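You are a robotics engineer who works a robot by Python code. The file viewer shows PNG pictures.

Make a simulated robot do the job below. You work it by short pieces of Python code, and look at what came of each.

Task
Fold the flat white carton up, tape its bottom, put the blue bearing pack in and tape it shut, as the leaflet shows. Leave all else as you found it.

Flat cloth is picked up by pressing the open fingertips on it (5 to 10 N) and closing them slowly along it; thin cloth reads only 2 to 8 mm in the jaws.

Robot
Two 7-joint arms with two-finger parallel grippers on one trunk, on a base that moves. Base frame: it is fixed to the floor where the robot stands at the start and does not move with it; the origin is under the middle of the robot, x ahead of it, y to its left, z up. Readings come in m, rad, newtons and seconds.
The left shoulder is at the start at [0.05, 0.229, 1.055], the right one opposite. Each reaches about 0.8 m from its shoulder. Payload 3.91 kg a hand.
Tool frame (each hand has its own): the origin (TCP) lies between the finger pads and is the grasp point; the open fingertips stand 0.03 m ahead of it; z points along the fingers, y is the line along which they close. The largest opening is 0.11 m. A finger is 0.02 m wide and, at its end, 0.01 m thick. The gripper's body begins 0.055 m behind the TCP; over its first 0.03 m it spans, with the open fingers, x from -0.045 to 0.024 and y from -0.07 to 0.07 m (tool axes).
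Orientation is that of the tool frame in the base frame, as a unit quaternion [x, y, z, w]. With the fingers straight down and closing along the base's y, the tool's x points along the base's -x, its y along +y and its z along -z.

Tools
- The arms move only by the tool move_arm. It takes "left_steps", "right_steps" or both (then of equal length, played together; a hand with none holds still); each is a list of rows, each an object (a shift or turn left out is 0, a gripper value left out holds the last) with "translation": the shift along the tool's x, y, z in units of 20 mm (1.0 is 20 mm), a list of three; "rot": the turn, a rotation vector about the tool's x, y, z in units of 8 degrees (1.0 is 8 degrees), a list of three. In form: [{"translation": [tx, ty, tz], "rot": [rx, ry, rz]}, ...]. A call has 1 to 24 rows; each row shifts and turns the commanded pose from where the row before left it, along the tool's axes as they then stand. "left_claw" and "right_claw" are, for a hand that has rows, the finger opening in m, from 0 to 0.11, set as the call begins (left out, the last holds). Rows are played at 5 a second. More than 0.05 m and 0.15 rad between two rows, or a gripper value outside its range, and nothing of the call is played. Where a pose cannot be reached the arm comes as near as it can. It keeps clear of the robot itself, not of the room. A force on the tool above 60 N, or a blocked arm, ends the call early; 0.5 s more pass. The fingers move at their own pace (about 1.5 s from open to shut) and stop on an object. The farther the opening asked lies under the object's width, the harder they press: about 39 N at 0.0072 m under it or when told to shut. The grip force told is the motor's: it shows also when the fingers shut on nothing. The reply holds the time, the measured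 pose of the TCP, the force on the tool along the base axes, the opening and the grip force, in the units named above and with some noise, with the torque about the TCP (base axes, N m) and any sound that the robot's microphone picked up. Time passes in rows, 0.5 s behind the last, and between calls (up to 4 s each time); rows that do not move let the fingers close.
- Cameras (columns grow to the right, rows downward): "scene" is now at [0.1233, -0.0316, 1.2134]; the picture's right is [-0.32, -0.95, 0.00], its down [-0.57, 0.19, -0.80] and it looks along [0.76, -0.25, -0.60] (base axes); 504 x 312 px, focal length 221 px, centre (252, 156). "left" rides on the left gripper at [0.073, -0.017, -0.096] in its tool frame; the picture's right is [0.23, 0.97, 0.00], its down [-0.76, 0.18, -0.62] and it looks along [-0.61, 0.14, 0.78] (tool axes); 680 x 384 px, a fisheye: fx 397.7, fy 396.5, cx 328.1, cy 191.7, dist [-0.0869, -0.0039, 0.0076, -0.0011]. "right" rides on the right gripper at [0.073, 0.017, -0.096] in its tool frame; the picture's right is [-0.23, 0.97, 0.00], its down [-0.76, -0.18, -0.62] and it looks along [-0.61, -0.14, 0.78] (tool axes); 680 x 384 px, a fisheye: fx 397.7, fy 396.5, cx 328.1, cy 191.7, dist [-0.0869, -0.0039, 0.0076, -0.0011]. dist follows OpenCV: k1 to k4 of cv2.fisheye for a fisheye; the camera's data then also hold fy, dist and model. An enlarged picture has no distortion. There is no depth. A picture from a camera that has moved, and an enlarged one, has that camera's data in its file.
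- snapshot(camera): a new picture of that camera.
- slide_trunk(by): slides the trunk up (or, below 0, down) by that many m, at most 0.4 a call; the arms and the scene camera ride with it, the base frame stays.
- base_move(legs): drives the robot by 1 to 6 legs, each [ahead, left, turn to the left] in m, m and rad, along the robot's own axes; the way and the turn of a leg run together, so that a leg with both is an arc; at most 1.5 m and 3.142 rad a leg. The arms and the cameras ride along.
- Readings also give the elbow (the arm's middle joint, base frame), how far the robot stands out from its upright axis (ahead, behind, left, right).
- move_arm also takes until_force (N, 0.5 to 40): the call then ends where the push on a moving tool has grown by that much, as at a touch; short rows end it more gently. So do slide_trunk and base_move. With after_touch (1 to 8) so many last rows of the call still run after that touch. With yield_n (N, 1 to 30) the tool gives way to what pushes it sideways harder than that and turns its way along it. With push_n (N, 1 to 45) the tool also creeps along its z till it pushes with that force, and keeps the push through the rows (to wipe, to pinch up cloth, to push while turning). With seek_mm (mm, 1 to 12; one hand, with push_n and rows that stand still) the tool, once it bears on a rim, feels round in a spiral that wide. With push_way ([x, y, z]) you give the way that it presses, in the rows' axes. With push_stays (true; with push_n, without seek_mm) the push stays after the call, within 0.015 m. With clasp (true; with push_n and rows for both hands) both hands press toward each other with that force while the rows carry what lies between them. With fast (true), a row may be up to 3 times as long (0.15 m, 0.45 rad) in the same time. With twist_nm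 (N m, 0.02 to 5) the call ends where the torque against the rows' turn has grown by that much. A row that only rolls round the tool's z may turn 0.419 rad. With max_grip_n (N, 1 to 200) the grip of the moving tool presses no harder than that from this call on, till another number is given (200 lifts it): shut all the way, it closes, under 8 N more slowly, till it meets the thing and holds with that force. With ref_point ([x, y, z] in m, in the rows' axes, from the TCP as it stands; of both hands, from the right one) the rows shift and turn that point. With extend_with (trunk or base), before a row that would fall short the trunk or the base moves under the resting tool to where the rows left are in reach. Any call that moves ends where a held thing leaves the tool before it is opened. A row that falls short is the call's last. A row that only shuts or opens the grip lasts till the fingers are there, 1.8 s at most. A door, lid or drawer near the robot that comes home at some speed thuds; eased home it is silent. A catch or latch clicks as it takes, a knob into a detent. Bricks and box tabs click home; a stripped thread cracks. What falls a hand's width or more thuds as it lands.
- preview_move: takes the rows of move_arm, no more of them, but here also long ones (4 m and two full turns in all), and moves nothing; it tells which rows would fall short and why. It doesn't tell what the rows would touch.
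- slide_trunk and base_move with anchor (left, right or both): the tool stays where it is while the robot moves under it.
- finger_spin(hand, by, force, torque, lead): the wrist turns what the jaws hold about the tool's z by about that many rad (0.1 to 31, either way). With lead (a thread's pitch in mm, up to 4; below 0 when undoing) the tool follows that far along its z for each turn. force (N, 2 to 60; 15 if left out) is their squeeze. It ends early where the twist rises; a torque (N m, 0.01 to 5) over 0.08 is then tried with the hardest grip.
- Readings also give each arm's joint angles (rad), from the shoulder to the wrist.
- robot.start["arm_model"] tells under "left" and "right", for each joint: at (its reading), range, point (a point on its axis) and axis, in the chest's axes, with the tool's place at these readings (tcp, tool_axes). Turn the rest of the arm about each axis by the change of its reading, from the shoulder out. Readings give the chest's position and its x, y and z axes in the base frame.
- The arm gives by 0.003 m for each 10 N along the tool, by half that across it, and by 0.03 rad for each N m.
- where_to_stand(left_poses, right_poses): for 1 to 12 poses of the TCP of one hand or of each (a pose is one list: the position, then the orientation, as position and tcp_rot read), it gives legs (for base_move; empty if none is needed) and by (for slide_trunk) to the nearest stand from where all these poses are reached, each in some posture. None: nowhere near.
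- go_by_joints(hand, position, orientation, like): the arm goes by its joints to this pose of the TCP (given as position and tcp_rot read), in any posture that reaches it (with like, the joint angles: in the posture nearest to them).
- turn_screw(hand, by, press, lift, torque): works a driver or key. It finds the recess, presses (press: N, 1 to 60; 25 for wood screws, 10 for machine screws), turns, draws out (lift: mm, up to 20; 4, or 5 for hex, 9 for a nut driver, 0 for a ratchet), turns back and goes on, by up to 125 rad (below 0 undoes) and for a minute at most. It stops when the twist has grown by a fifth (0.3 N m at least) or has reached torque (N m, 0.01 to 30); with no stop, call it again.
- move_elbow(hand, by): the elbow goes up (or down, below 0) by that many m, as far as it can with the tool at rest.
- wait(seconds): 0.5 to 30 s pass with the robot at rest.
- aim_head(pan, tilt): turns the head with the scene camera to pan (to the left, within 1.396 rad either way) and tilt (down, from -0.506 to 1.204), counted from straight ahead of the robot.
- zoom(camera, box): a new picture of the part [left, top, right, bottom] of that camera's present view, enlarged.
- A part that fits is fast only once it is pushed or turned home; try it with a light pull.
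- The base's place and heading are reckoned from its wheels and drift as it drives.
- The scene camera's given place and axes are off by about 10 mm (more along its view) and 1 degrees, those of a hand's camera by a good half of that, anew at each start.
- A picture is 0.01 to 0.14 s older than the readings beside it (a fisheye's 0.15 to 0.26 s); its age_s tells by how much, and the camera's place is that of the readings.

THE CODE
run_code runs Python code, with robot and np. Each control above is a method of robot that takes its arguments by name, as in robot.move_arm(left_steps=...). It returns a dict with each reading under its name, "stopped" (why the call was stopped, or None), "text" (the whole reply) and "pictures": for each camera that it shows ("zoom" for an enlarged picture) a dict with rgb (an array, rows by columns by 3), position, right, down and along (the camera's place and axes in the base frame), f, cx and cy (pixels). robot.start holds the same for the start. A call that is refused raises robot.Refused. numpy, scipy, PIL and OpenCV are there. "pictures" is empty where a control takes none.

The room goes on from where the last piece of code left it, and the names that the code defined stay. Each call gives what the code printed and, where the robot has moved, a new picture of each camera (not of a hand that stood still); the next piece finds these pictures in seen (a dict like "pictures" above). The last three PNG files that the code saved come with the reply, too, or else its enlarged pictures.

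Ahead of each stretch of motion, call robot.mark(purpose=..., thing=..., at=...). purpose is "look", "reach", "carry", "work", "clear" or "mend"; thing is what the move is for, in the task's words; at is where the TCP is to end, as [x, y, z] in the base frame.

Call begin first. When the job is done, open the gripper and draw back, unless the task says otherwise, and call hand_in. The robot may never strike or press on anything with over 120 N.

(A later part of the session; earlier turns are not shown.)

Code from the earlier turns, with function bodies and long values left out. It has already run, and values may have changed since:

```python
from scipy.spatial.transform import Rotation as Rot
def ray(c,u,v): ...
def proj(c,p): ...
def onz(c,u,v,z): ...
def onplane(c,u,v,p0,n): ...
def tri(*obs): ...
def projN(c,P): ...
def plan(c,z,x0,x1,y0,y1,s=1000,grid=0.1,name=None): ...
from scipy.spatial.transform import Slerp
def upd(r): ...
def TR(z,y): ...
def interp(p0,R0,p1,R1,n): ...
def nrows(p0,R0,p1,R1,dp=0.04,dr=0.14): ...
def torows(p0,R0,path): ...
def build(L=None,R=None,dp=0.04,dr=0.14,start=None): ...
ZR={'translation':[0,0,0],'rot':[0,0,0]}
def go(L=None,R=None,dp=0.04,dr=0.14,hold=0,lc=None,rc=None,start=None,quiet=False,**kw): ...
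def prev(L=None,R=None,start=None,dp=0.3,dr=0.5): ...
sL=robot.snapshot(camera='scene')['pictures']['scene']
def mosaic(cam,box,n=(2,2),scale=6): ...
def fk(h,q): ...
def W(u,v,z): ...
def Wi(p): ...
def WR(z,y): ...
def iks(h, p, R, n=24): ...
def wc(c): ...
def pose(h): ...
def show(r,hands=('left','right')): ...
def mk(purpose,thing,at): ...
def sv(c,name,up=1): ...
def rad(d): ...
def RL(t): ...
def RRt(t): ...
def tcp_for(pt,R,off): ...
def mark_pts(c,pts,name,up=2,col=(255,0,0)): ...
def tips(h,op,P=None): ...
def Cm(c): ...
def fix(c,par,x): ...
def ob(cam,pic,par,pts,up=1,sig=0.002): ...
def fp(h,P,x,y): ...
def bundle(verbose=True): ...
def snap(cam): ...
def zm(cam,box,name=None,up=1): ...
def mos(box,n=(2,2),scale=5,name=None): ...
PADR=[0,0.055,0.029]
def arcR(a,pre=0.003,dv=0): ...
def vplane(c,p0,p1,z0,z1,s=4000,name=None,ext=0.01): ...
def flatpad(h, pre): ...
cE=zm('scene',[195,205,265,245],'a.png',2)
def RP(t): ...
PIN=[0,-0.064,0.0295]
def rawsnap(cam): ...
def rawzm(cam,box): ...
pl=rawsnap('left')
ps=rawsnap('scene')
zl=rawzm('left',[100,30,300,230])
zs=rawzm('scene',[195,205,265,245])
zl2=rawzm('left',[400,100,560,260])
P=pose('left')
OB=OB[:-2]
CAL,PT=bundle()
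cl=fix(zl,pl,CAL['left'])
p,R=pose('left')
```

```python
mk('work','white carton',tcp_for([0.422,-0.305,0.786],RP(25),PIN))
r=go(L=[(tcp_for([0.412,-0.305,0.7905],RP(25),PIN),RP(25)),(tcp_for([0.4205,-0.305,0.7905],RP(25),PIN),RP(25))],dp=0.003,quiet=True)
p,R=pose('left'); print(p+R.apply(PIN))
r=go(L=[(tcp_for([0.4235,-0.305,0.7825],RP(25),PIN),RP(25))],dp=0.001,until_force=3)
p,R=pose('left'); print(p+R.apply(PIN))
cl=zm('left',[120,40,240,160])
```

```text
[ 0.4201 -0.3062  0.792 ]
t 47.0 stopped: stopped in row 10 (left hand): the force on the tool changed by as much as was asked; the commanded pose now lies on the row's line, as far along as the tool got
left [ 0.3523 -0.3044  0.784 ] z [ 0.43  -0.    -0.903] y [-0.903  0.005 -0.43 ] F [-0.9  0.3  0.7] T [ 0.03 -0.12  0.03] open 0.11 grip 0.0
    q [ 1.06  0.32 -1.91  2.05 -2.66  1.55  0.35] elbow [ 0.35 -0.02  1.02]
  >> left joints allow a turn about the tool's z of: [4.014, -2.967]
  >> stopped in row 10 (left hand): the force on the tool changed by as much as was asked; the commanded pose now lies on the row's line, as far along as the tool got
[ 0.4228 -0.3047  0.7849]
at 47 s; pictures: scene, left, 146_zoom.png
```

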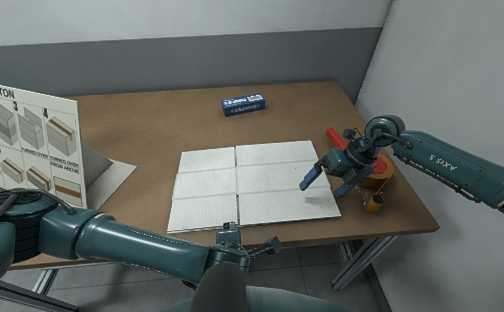

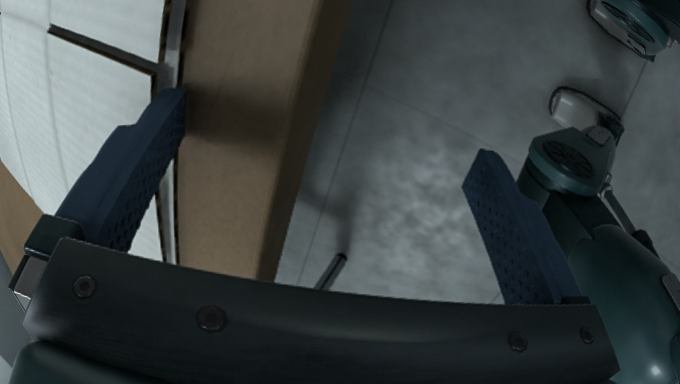

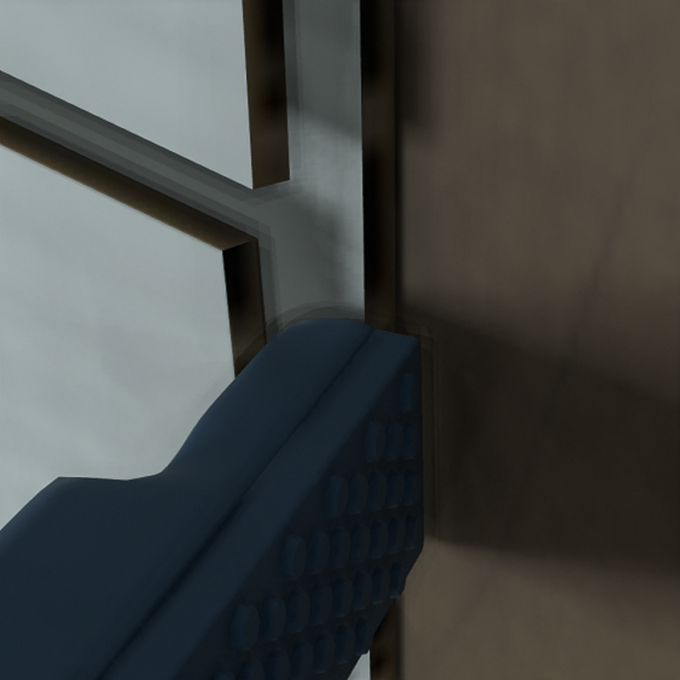

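```python
p,R=pose('left'); way=R.inv().apply([0,0,-1]).tolist()
r=upd(robot.move_arm(left_steps=[ZR]*5,push_n=9,push_way=way,push_stays=True)); show(r,('left',))
mk('work','white carton',tcp_for([0.482,-0.581,0.785],RRt(27),PADR))
r=go(R=[(tcp_for([0.482,-0.588,0.7853],RRt(27),PADR),RRt(27))],dp=0.005,quiet=True)
r=go(R=[(tcp_for([0.482,-0.574,0.7853],RRt(27),PADR),RRt(27))],dp=0.0015,until_force=2.5)
show(r,('left',))
p,R=pose('right'); print(p+R.apply(PADR))
cl=zm('left',[120,40,240,160]); cr=zm('right',[400,40,560,200])
```

```text
t 48.2 stopped: None
left [ 0.3524 -0.3052  0.7827] z [ 0.441 -0.    -0.898] y [-0.898  0.001 -0.441] F [0.5 0.9 7.5] T [-0.04 -0.51  0.04] open 0.11 grip 0.0
    q [ 1.06  0.31 -1.92  2.05 -2.69  1.55  0.36] elbow [ 0.35 -0.02  1.02]
  >> left joints allow a turn about the tool's z of: [4.014, -2.967]
t 50.5 stopped: stopped in row 5 (right hand): the force on the tool changed by as much as was asked; the commanded pose now lies on the row's line, as far along as the tool got
right [ 0.4806 -0.549   0.836 ] z [ 0.001  0.452 -0.892] y [-0.001 -0.892 -0.452] F [ 0.6 -0.5 -1. ] T [-0.   -0.01  0.03] open 0.11 grip 0.0
    q [ 0.64  0.88 -0.83  1.69 -1.7   1.32  0.54] elbow [ 0.22 -0.79  1.02]
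  >> right joints allow a turn about the tool's z of: [2.443, -3.491]
  >> stopped in row 5 (right hand): the force on the tool changed by as much as was asked; the commanded pose now lies on the row's line, as far along as the tool got
t 50.5 stopped: stopped in row 5 (right hand): the force on the tool changed by as much as was asked; the commanded pose now lies on the row's line, as far along as the tool got
left [ 0.3524 -0.3052  0.7825] z [ 0.445  0.001 -0.896] y [-0.896  0.002 -0.445] F [-0.4  1.9  7.8] T [-0.05 -0.55  0.07] open 0.11 grip 0.0
    q [ 1.05  0.31 -1.92  2.05 -2.69  1.55  0.36] elbow [ 0.34 -0.02  1.02]
  >> right joints allow a turn about the tool's z of: [2.443, -3.491]
  >> stopped in row 5 (right hand): the force on the tool changed by as much as was asked; the commanded pose now lies on the row's line, as far along as the tool got
[ 0.4806 -0.585   0.7853]
at 50 s; pictures: scene, right, 152_zoom.png, 154_zoom.png
```

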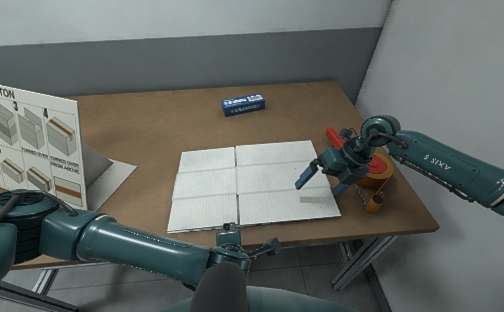

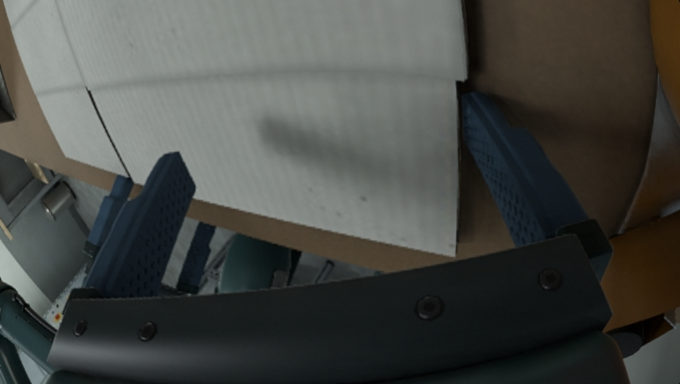

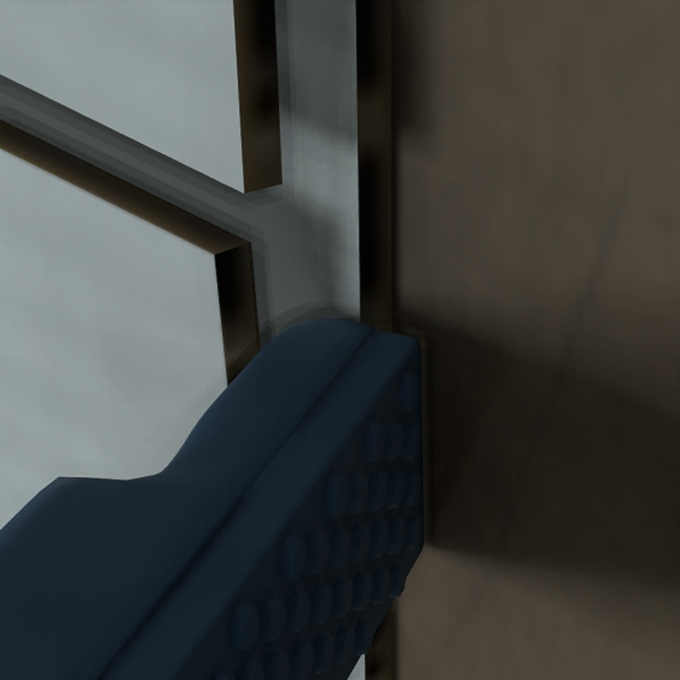

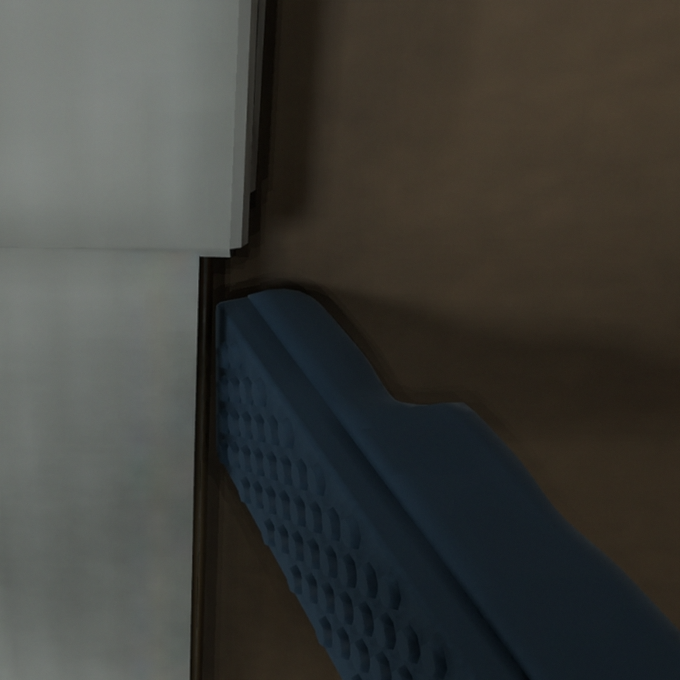

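```python
wp=[(tcp_for(q,RRt(27),PADR),RRt(27)) for q in[[0.482,-0.586,0.7832],[0.482,-0.583,0.7832],[0.482,-0.580,0.7835],[0.482,-0.578,0.785],[0.482,-0.5775,0.790],[0.482,-0.577,0.797],[0.482,-0.576,0.804],[0.482,-0.575,0.810]]]
r=go(R=wp,hold=2); show(r,('left',))
p,R=pose('right'); print(p+R.apply(PADR))
cl=zm('left',[100,0,280,180]); cr=zm('right',[400,40,560,200]); cs=zm('scene',[160,170,350,245])
```

```text
t 52.5 stopped: None
right [ 0.4842 -0.544   0.8605] z [ 0.002  0.447 -0.894] y [-0.    -0.894 -0.447] F [ 1.  -6.9 -0.2] T [-0.3  -0.04 -0.05] open 0.11 grip 0.6
    q [ 0.69  0.88 -0.83  1.72 -1.7   1.37  0.6 ] elbow [ 0.23 -0.79  1.02]
  >> right joints allow a turn about the tool's z of: [2.443, -3.491]
t 52.5 stopped: None
left [ 0.3523 -0.3048  0.7825] z [ 0.446  0.    -0.895] y [-0.895 -0.003 -0.446] F [-2.   2.9  9.7] T [-0.02 -0.59  0.19] open 0.11 grip 0.0
    q [ 1.05  0.31 -1.92  2.05 -2.69  1.55  0.36] elbow [ 0.35 -0.02  1.02]
  >> right joints allow a turn about the tool's z of: [2.443, -3.491]
[ 0.4842 -0.5803  0.81  ]
at 53 s; pictures: scene, right, 158_zoom.png, 160_zoom.png, 162_zoom.png
```

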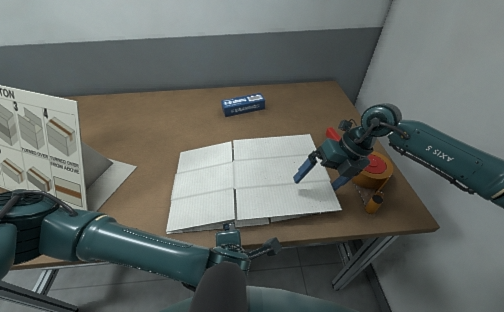

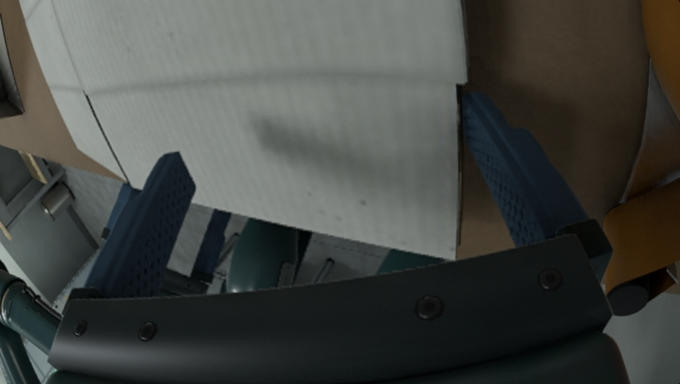

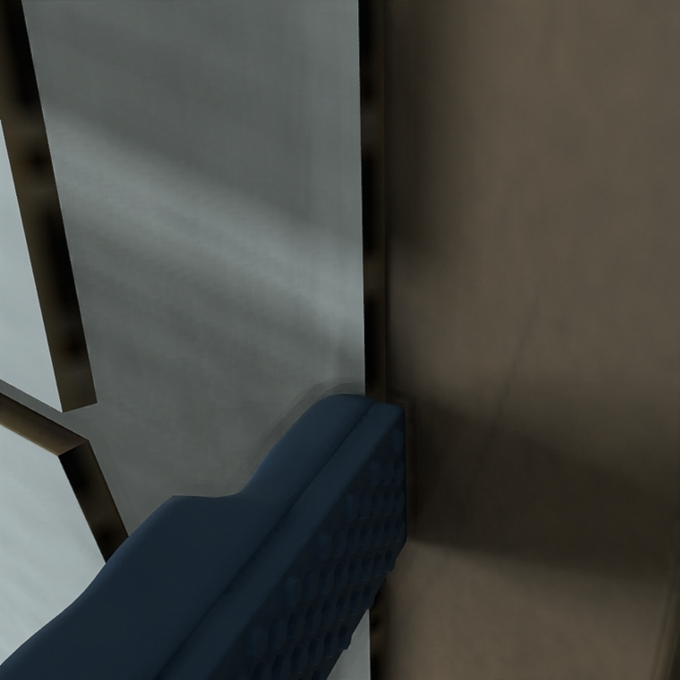

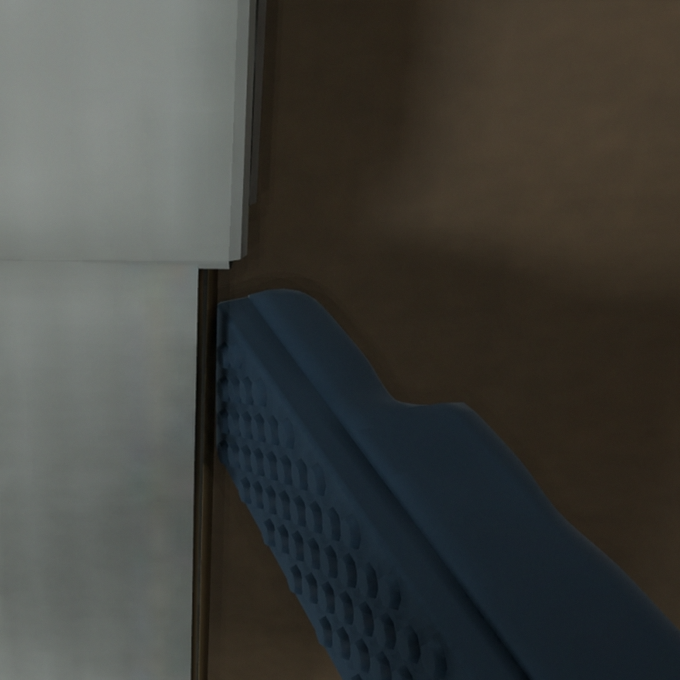

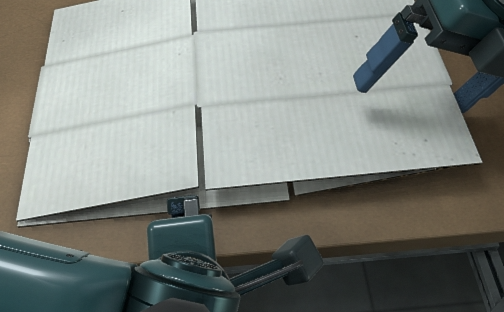

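```python
Bv,Bz,Rr=-0.408,0.7788,0.175
def arcC(a,pre,u=0.482,r=None): 
    r=(r or Rr)-pre; return np.array([u,Bv-r*np.cos(rad(a)),Bz+r*np.sin(rad(a))])
cmdR=wp[-1]
wp=[(tcp_for(arcC(a,pre),RRt(27),PADR),RRt(27)) for a,pre in[(14,.005),(18,.0045),(23,.004),(28,.004),(33,.004),(38,.004),(42,.004),(45,.004)]]
mk('work','white carton',wp[-1][0])
r=go(R=wp,hold=3,start={'right':cmdR}); show(r,('left',))
p,R=pose('right'); print(p+R.apply(PADR),arcC(45,0))
cr=zm('right',[400,40,560,200]); cs=zm('scene',[150,90,370,245])
```

```text
t 54.8 stopped: None
right [ 0.4844 -0.4934  0.952 ] z [-0.002  0.455 -0.891] y [ 0.003 -0.891 -0.455] F [ 0.8 -3.4 -0.6] T [-0.1  -0.    0.02] open 0.11 grip 0.1
    q [ 0.87  0.81 -0.81  1.84 -1.65  1.53  0.83] elbow [ 0.27 -0.77  1.04]
  >> right joints allow a turn about the tool's z of: [2.094, -3.84]
t 54.8 stopped: None
left [ 0.3523 -0.3047  0.7825] z [ 0.446  0.    -0.895] y [-0.895 -0.003 -0.446] F [-1.3  2.   8.9] T [-0.05 -0.59  0.16] open 0.11 grip 0.0
    q [ 1.05  0.31 -1.92  2.05 -2.69  1.55  0.36] elbow [ 0.35 -0.02  1.02]
  >> right joints allow a turn about the tool's z of: [2.094, -3.84]
[ 0.4845 -0.5292  0.9012] [ 0.482  -0.5317  0.9025]
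at 55 s; pictures: scene, right, 166_zoom.png, 168_zoom.png
```

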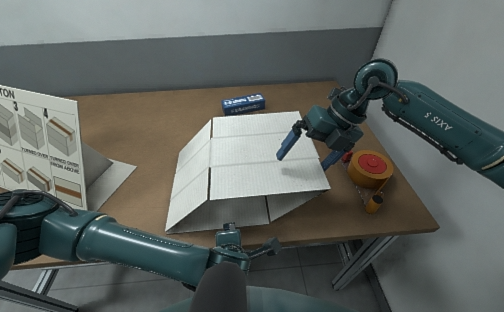

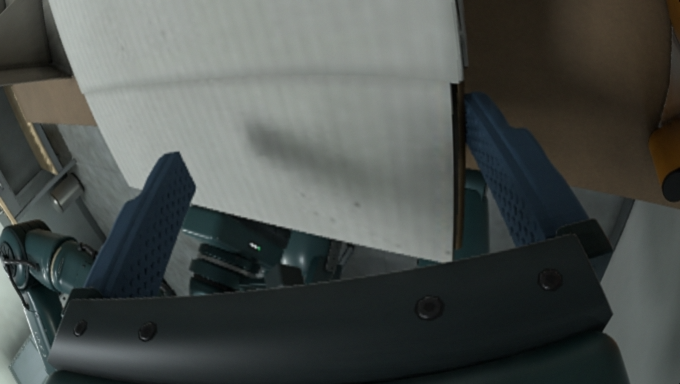

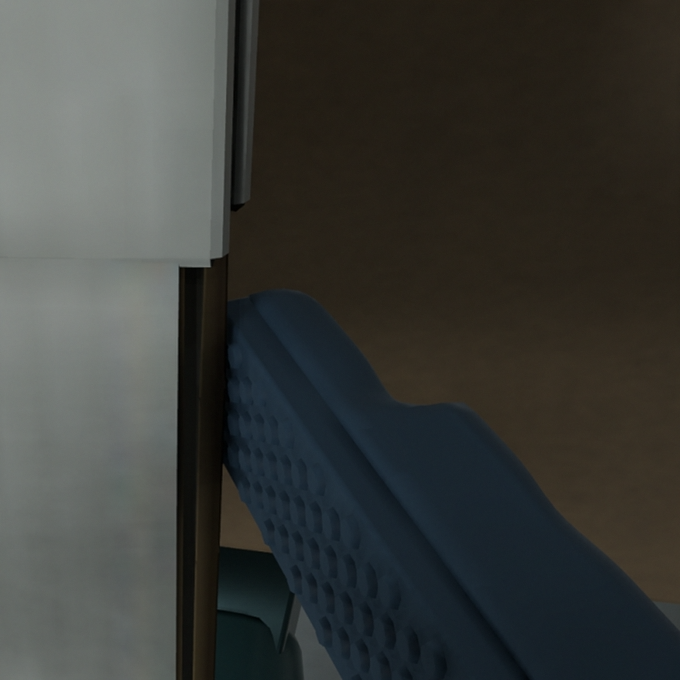

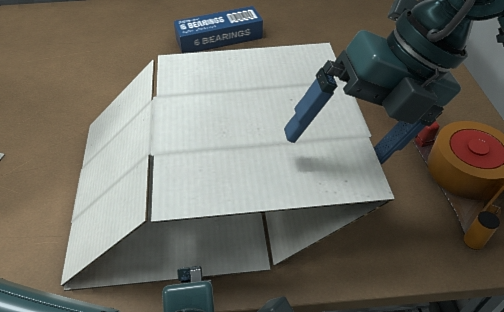

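```python
cmdR=wp[-1]
wp=[(tcp_for(arcC(a,pre),RRt(27),PADR),RRt(27)) for a,pre in[(50,.005),(56,.007),(62,.009),(69,.011),(76,.012),(83,.012),(90,.012),(97,.012),(104,.012),(110,.012)]]
mk('work','white carton',wp[-1][0])
r=go(R=wp,hold=3,start={'right':cmdR}); show(r,('left',))
p,R=pose('right'); print(p+R.apply(PADR),arcC(110,0.012))
cs=zm('scene',[120,70,340,245])
```

```text
t 58.2 stopped: None
right [ 0.4841 -0.317   0.9853] z [-0.004  0.457 -0.89 ] y [ 0.003 -0.89  -0.457] F [ 0.3 -1.4 -1. ] T [-0.04  0.05 -0.02] open 0.11 grip 0.0
    q [ 1.07  0.35 -0.99  1.73 -1.82  1.56  1.18] elbow [ 0.35 -0.65  1.04]
  >> right joints allow a turn about the tool's z of: [2.094, -4.189]
t 58.2 stopped: None
left [ 0.3523 -0.3047  0.7825] z [ 0.446 -0.001 -0.895] y [-0.895 -0.    -0.446] F [-0.3  2.3  9. ] T [-0.03 -0.55  0.16] open 0.11 grip 0.0
    q [ 1.05  0.31 -1.92  2.05 -2.69  1.55  0.36] elbow [ 0.35 -0.02  1.02]
  >> right joints allow a turn about the tool's z of: [2.094, -4.189]
[ 0.4841 -0.3527  0.9344] [ 0.482  -0.3523  0.932 ]
at 58 s; pictures: scene, right, 172_zoom.png
```

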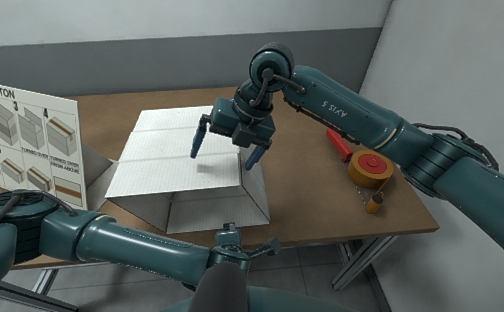

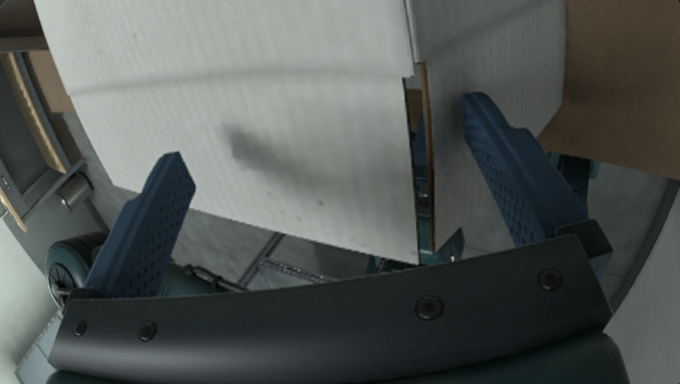

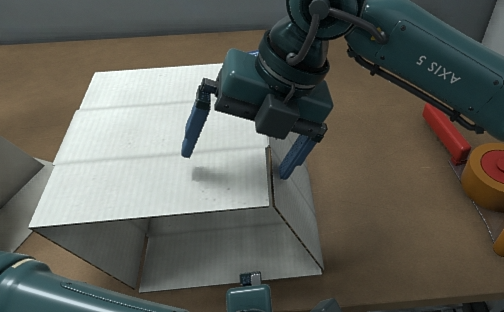

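```python
cmdR=wp[-1]
wp=[(tcp_for(arcC(a,pre),RRt(27),PADR),RRt(27)) for a,pre in[(104,.011),(98,.011),(92,.011),(87,.011)]]
mk('work','white carton',wp[-1][0])
r=go(R=wp,hold=3,start={'right':cmdR}); 
cs=zm('scene',[120,70,340,245])
```

```text
t 59.6 stopped: None
right [ 0.4834 -0.3812  0.995 ] z [-0.004  0.458 -0.889] y [ 0.003 -0.889 -0.458] F [0.  0.3 0.1] T [-0.03  0.01 -0.02] open 0.11 grip 0.0
    q [ 1.04  0.52 -0.92  1.81 -1.73  1.59  1.1 ] elbow [ 0.33 -0.7   1.04]
  >> right joints allow a turn about the tool's z of: [1.92, -4.014]
at 60 s; pictures: scene, right, 176_zoom.png
```

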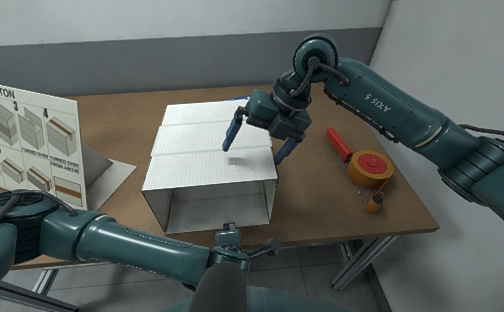

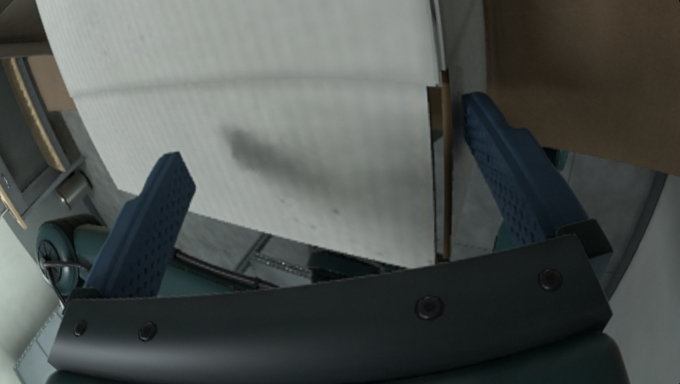

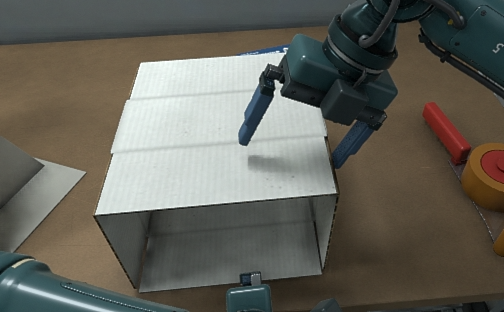

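```python
cs=zm('scene',[135,165,290,245],'a.png',2)
cr=zm('right',[380,40,560,220],'b.png')
vplane(cs,[0.424,-0.12],[0.417,-0.44],0.77,0.98,s=3000,name='c.png');
```

```text
at 60 s; pictures: a.png, b.png, c.png
```

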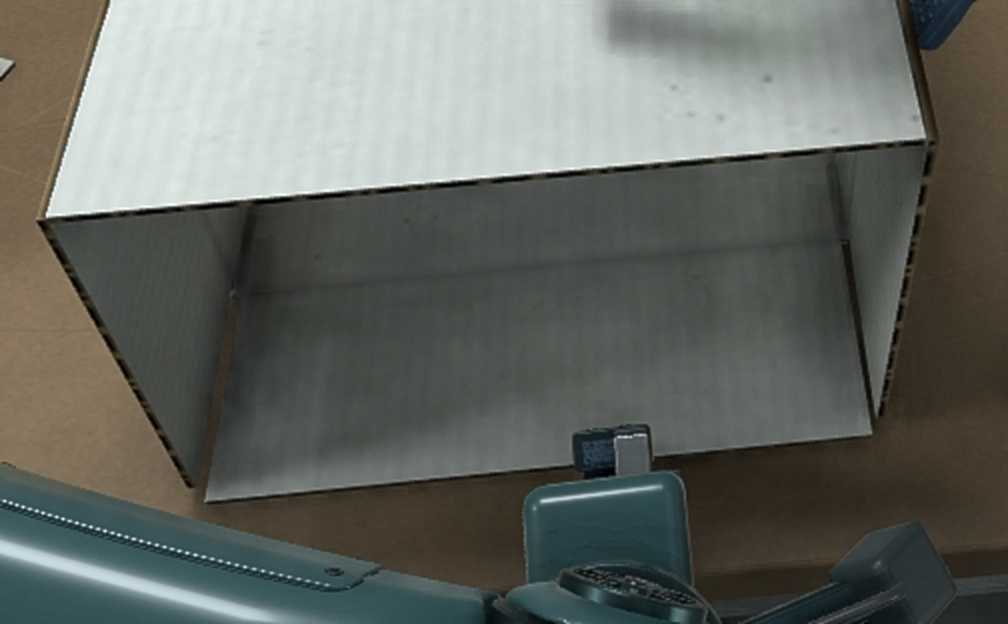

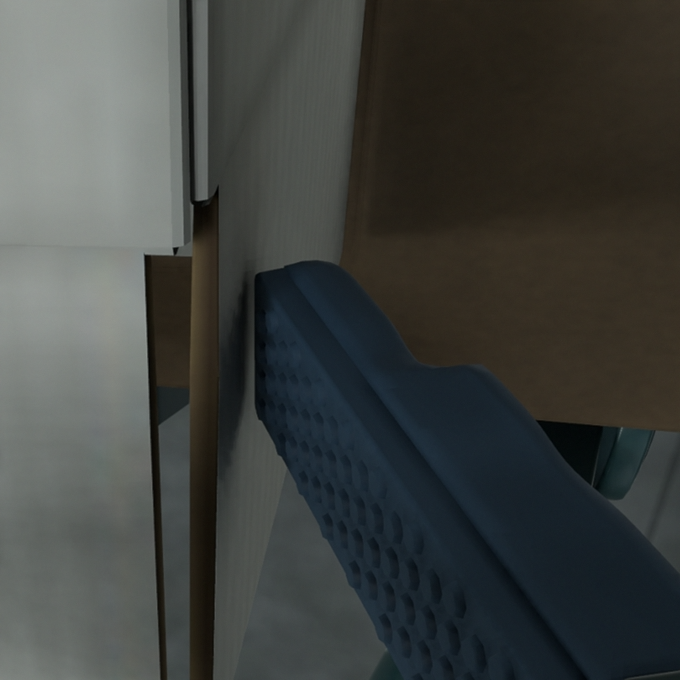

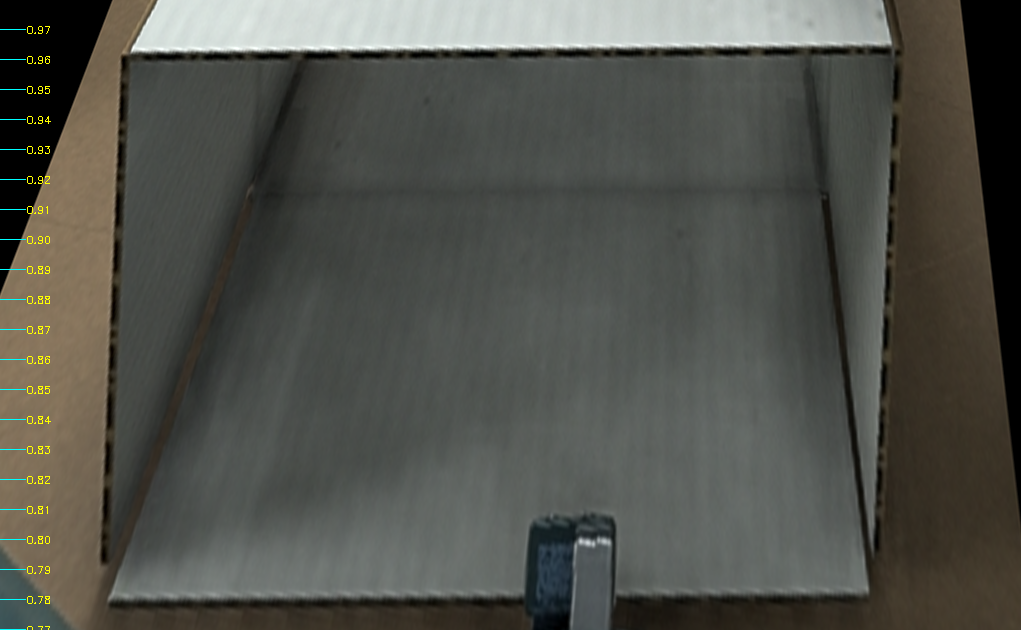

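```python
cmdR=wp[-1]
wp=[(tcp_for(arcC(a,pre),RRt(27),PADR),RRt(27)) for a,pre in[(82,.011),(76,.011)]]
mk('clear','white carton',wp[-1][0])
r=go(R=wp,hold=2,start={'right':cmdR}); 
cs=zm('scene',[135,165,290,245])
cr=zm('right',[380,40,560,220],'b.png')
vplane(cs,[0.424,-0.12],[0.417,-0.47],0.77,0.98,s=3000,name='c.png');
```

```text
t 60.5 stopped: None
right [ 0.4835 -0.4132  0.9894] z [-0.002  0.458 -0.889] y [ 0.003 -0.889 -0.458] F [ 0.2  0.2 -0.6] T [-0.01  0.01  0.  ] open 0.11 grip 0.0
    q [ 1.01  0.61 -0.88  1.84 -1.7   1.58  1.04] elbow [ 0.31 -0.72  1.04]
  >> right joints allow a turn about the tool's z of: [2.094, -4.014]
at 61 s; pictures: scene, right, b.png, c.png
```

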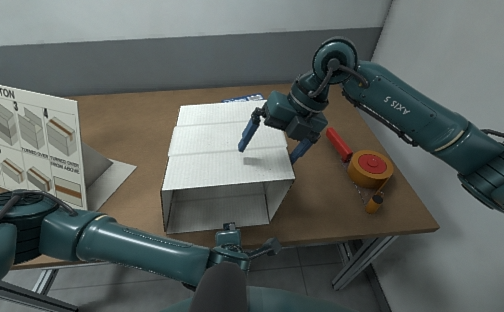

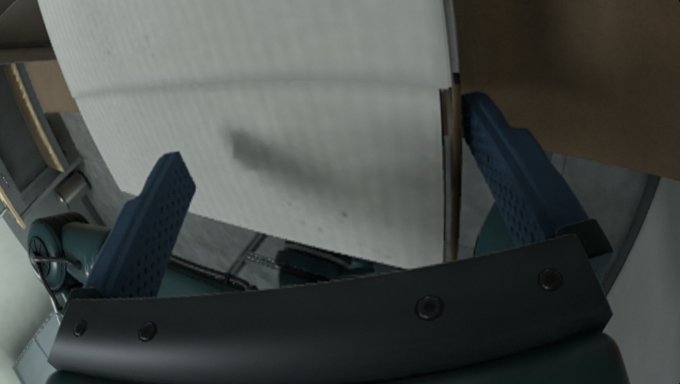

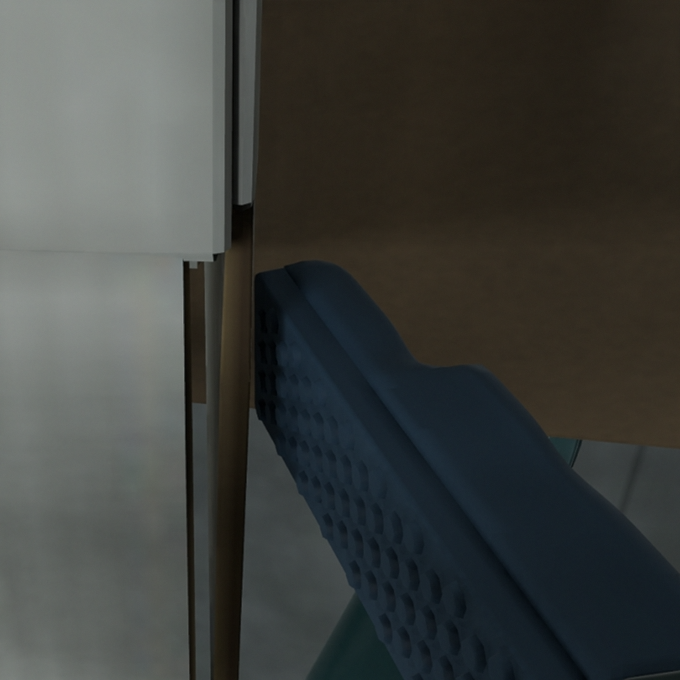

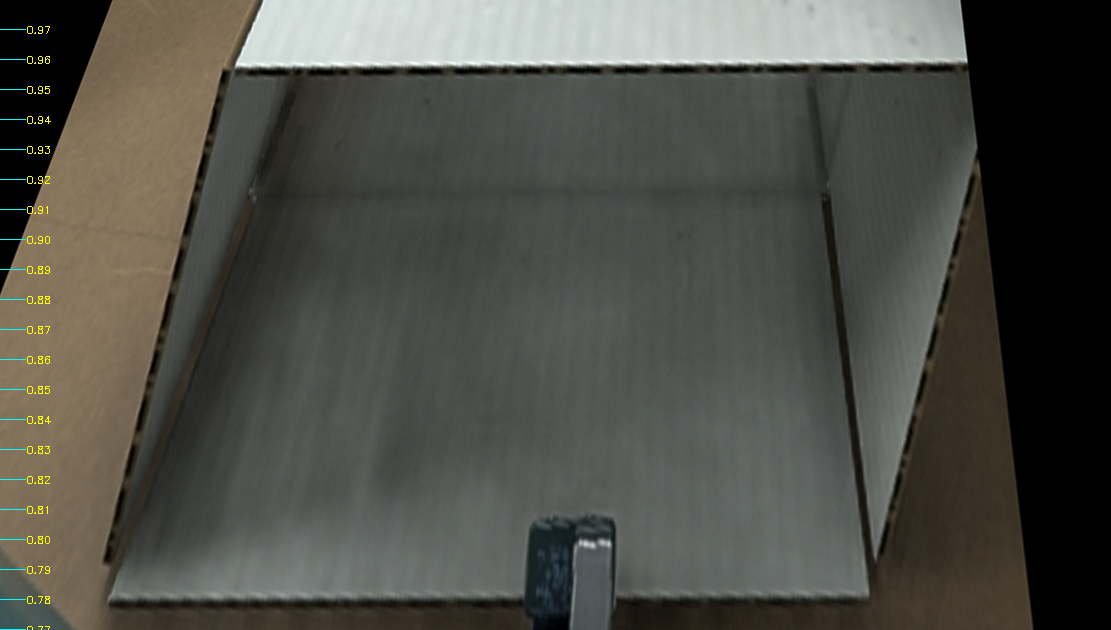

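```python
cmdR=wp[-1]
wp=[(tcp_for(arcC(a,pre),RRt(27),PADR),RRt(27)) for a,pre in[(70,.011),(64,.011),(58,.011)]]
r=go(R=wp,hold=2,start={'right':cmdR}); 
cs=zm('scene',[135,165,320,245])
cr=zm('right',[380,40,560,220],'b.png')
vplane(cs,[0.424,-0.12],[0.417,-0.52],0.77,0.98,s=2500,name='c.png');
```

```text
t 61.6 stopped: None
right [ 0.4844 -0.459   0.9691] z [-0.004  0.46  -0.888] y [ 0.003 -0.888 -0.46 ] F [-0.2 -0.4 -0.7] T [ 0.02  0.02 -0.03] open 0.11 grip 0.0
    q [ 0.92  0.73 -0.83  1.85 -1.67  1.56  0.92] elbow [ 0.29 -0.75  1.04]
  >> right joints allow a turn about the tool's z of: [2.094, -3.84]
at 62 s; pictures: scene, right, b.png, c.png
```

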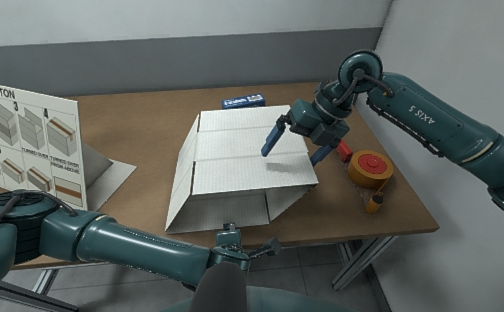

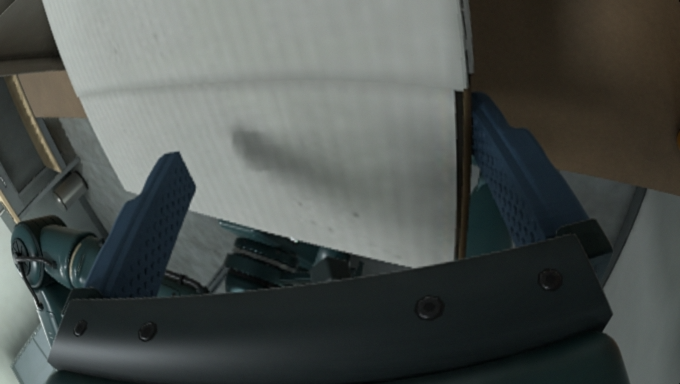

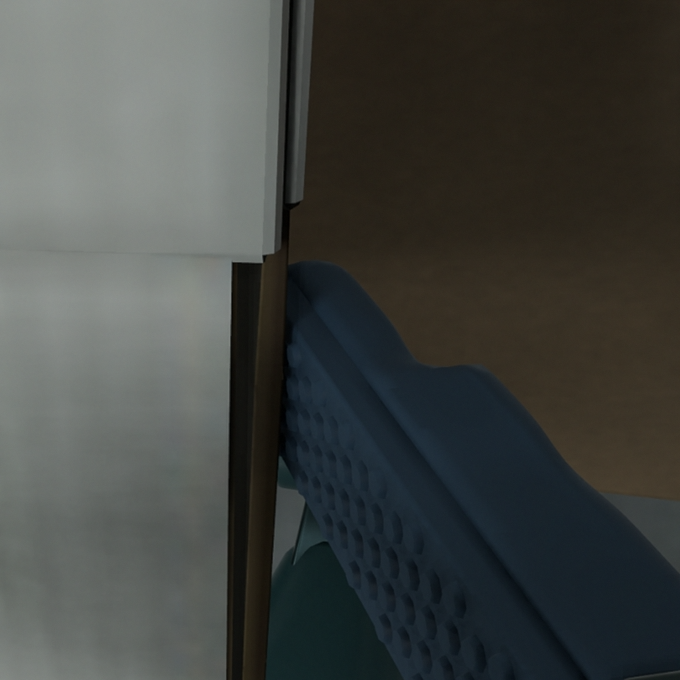

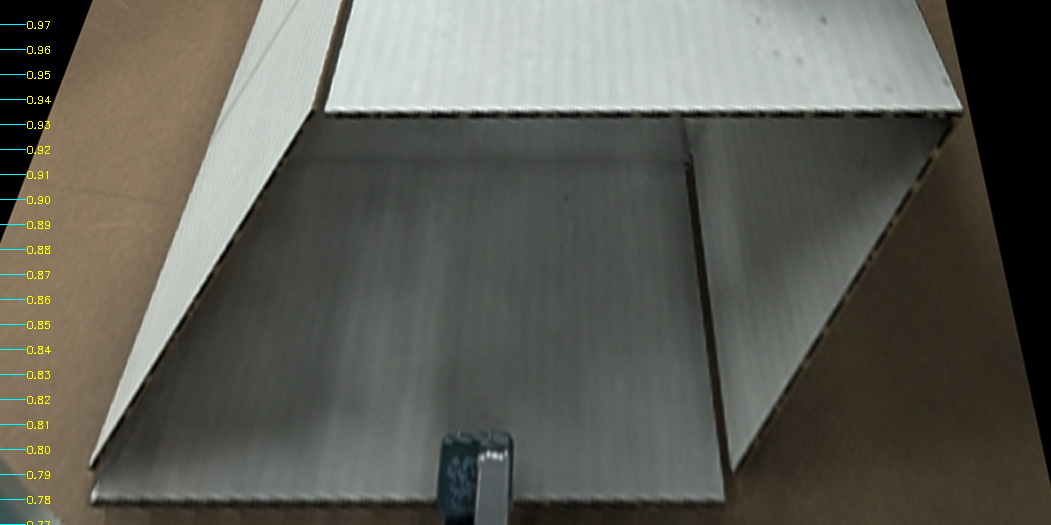

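```python
sLc=wc(sL); sLc=fix(sLc,sLc,CAL['scene']); sn=snap('scene')
print('leaflet top right',tri((sLc,358.5,121),(sn,77,99)))
cmdR=wp[-1]
wp=[(tcp_for(arcC(a,pre),RRt(27),PADR),RRt(27)) for a,pre in[(68,.011),(79,.011),(90,.011),(101,.011),(111,.011),(120,.011),(128,.011),(135,.011),(140,.011)]]
mk('work','white carton',wp[-1][0])
r=go(R=wp,hold=6,start={'right':cmdR})
cs=zm('scene',[80,100,320,250])
```

```text
leaflet top right (array([ 0.6278, -0.0004,  1.0453]), [0.0011, 0.0011])
t 64.7 stopped: None
right [ 0.4846 -0.2515  0.9477] z [ 0.016  0.429 -0.903] y [ 0.005 -0.903 -0.429] F [-0.4 -9.4 22.7] T [-1.33 -0.18 -0.1 ] open 0.1099 grip 0.1
    q [ 1.06  0.17 -1.1   1.57 -1.95  1.48  1.21] elbow [ 0.36 -0.59  1.03]
  >> right joints allow a turn about the tool's z of: [2.269, -4.189]
at 65 s; pictures: scene, right, 197_zoom.png
```

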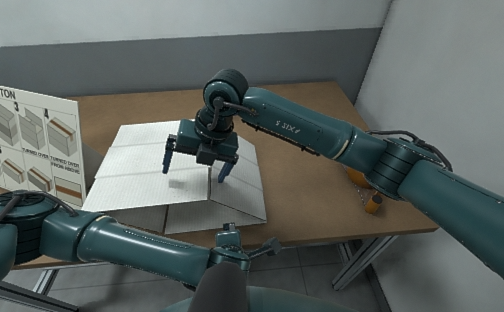

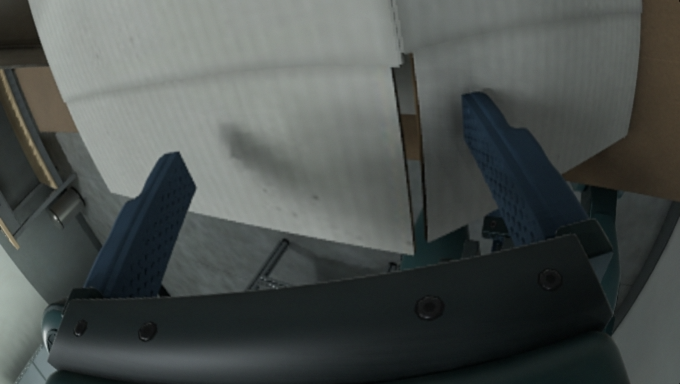

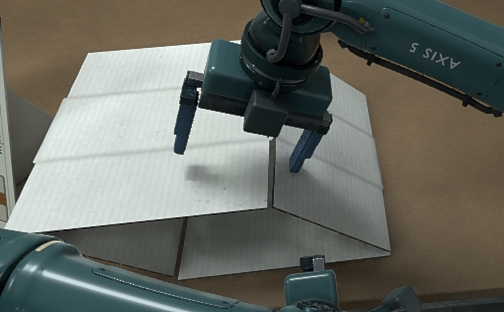

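```python
show(r,('left',))
p,R=pose('right'); q=p+R.apply(PADR); print(q,np.degrees(np.arctan2(q[2]-Bz,-(q[1]-Bv))))
sv(snap('left'),'a.png')
cmdR=wp[-1]
wp=[(tcp_for(arcC(a,pre),RRt(27),PADR),RRt(27)) for a,pre in[(132,.011),(124,.011),(115,.011),(106,.011),(97,.011),(90,.011)]]
r=go(R=wp,hold=6,start={'right':cmdR})
cs=zm('scene',[135,165,320,245])
cr=zm('right',[380,40,560,220],'b.png')
vplane(cs,[0.424,-0.10],[0.417,-0.47],0.77,0.98,s=2500,name='c.png');
```

```text
t 64.7 stopped: None
left [ 0.3521 -0.3048  0.7822] z [ 0.453  0.004 -0.892] y [-0.892 -0.004 -0.453] F [-0.1  4.   9.6] T [-0.06 -0.58  0.29] open 0.11 grip 0.0
    q [ 1.05  0.31 -1.92  2.04 -2.7   1.55  0.36] elbow [ 0.34 -0.02  1.02]
  >> right joints allow a turn about the tool's z of: [2.269, -4.189]
[ 0.4853 -0.2887  0.8979] 135.0429162964057
t 67.2 stopped: None
right [ 0.4828 -0.373   0.995 ] z [-0.004  0.458 -0.889] y [ 0.003 -0.889 -0.458] F [ 0.6 -0.4  0.5] T [0.01 0.02 0.  ] open 0.11 grip 0.0
    q [ 1.04  0.49 -0.91  1.8  -1.75  1.6   1.11] elbow [ 0.33 -0.69  1.04]
  >> right joints allow a turn about the tool's z of: [1.92, -4.014]
at 67 s; pictures: scene, right, a.png, b.png, c.png
```

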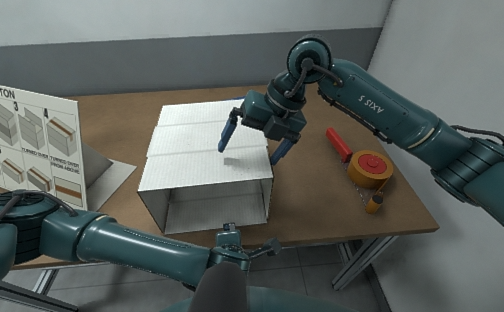

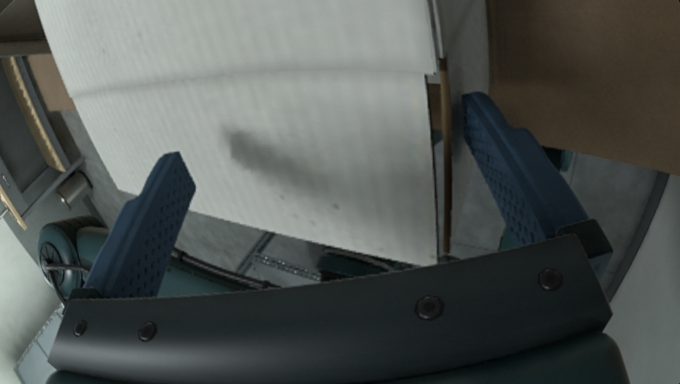

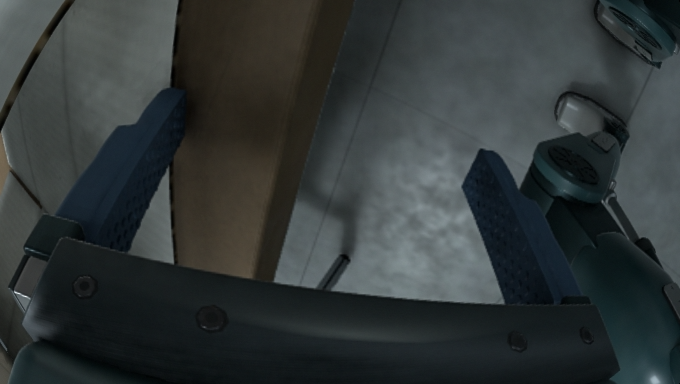

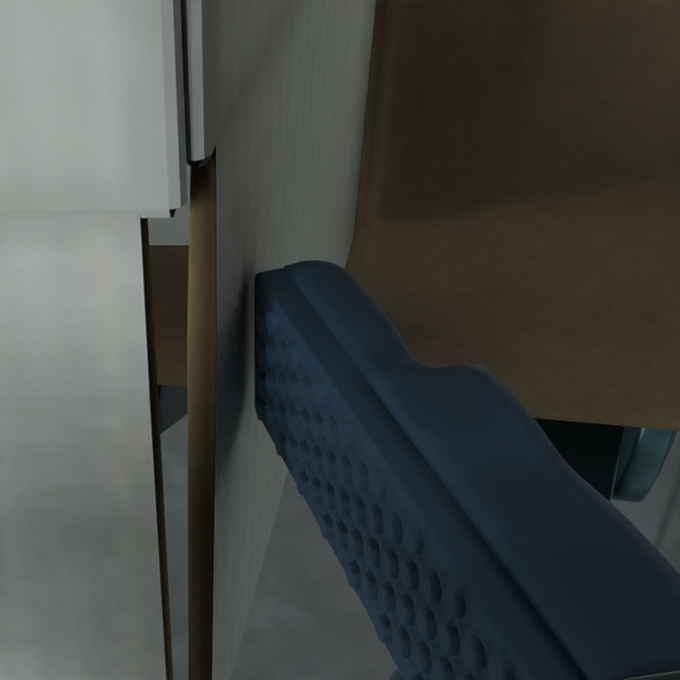

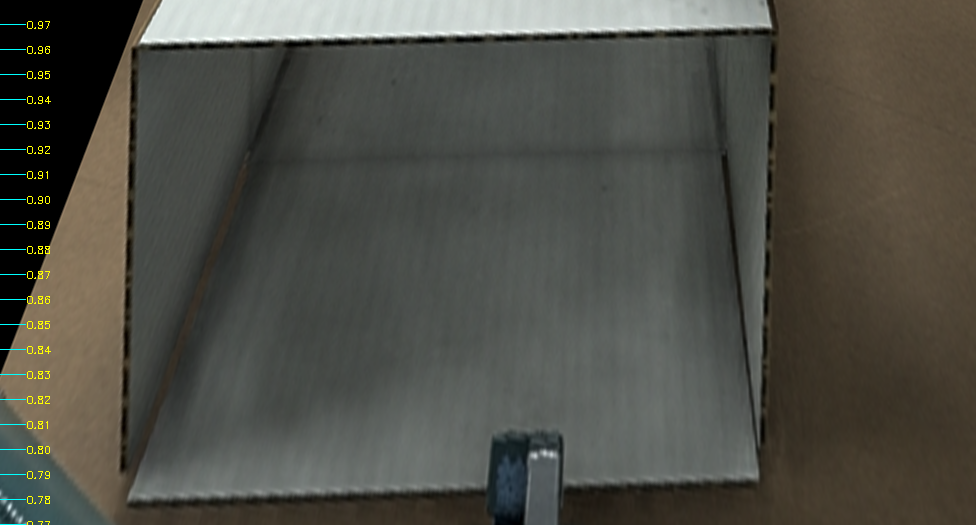

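```python
cs=zm('scene',[130,160,295,245],'a.png',2)
def RH(t): # t: pitch below level, fingers ahead, camera up/forward
    return TR([np.cos(rad(t)),0,-np.sin(rad(t))],[0,-1,0])
p,R=pose('left')
Lw=[(p+[-0.012,0,0.012],R),([0.335,-0.25,0.87],Slerp([0,1],Rot.concatenate([R,RH(0)]))(0.45)),([0.365,-0.143,0.872],RH(0)),([0.44,-0.143,0.872],RH(0)),([0.44,-0.2,0.97],RH(30)),([0.5,-0.24,1.06],RH(70)),([0.53,-0.24,1.04],RH(90))]
prev(L=Lw)
p,R=pose('right')
Rw=[([0.47,-0.46,1.01],R),([0.38,-0.48,0.97],Slerp([0,1],Rot.concatenate([R,RH(0)]))(0.6)),([0.365,-0.405,0.872],RH(0)),([0.44,-0.405,0.872],RH(0)),([0.44,-0.46,0.97],RH(30)),([0.5,-0.5,1.06],RH(70)),([0.53,-0.5,1.04],RH(90))]
prev(R=Rw);
```

```text
left hand would fall short: row 3, 4, 5, 6, 7, 8, 9 (row 3: joint 3, 5 at its end (1 is at the shoulder); short by 0.031 m and 0.279 rad; another posture of the arm reaches the last pose; with extend_with the robot looks for a place from which the rows are in reach)
right hand would fall short: row 3, 4, 5, 6, 7, 8 (row 3: joint 4 at its end (1 is at the shoulder); short by 0.038 m and 0.367 rad; another posture of the arm reaches the last pose; with extend_with the robot looks for a place from which the rows are in reach)
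at 67 s; pictures: scene, a.png
```

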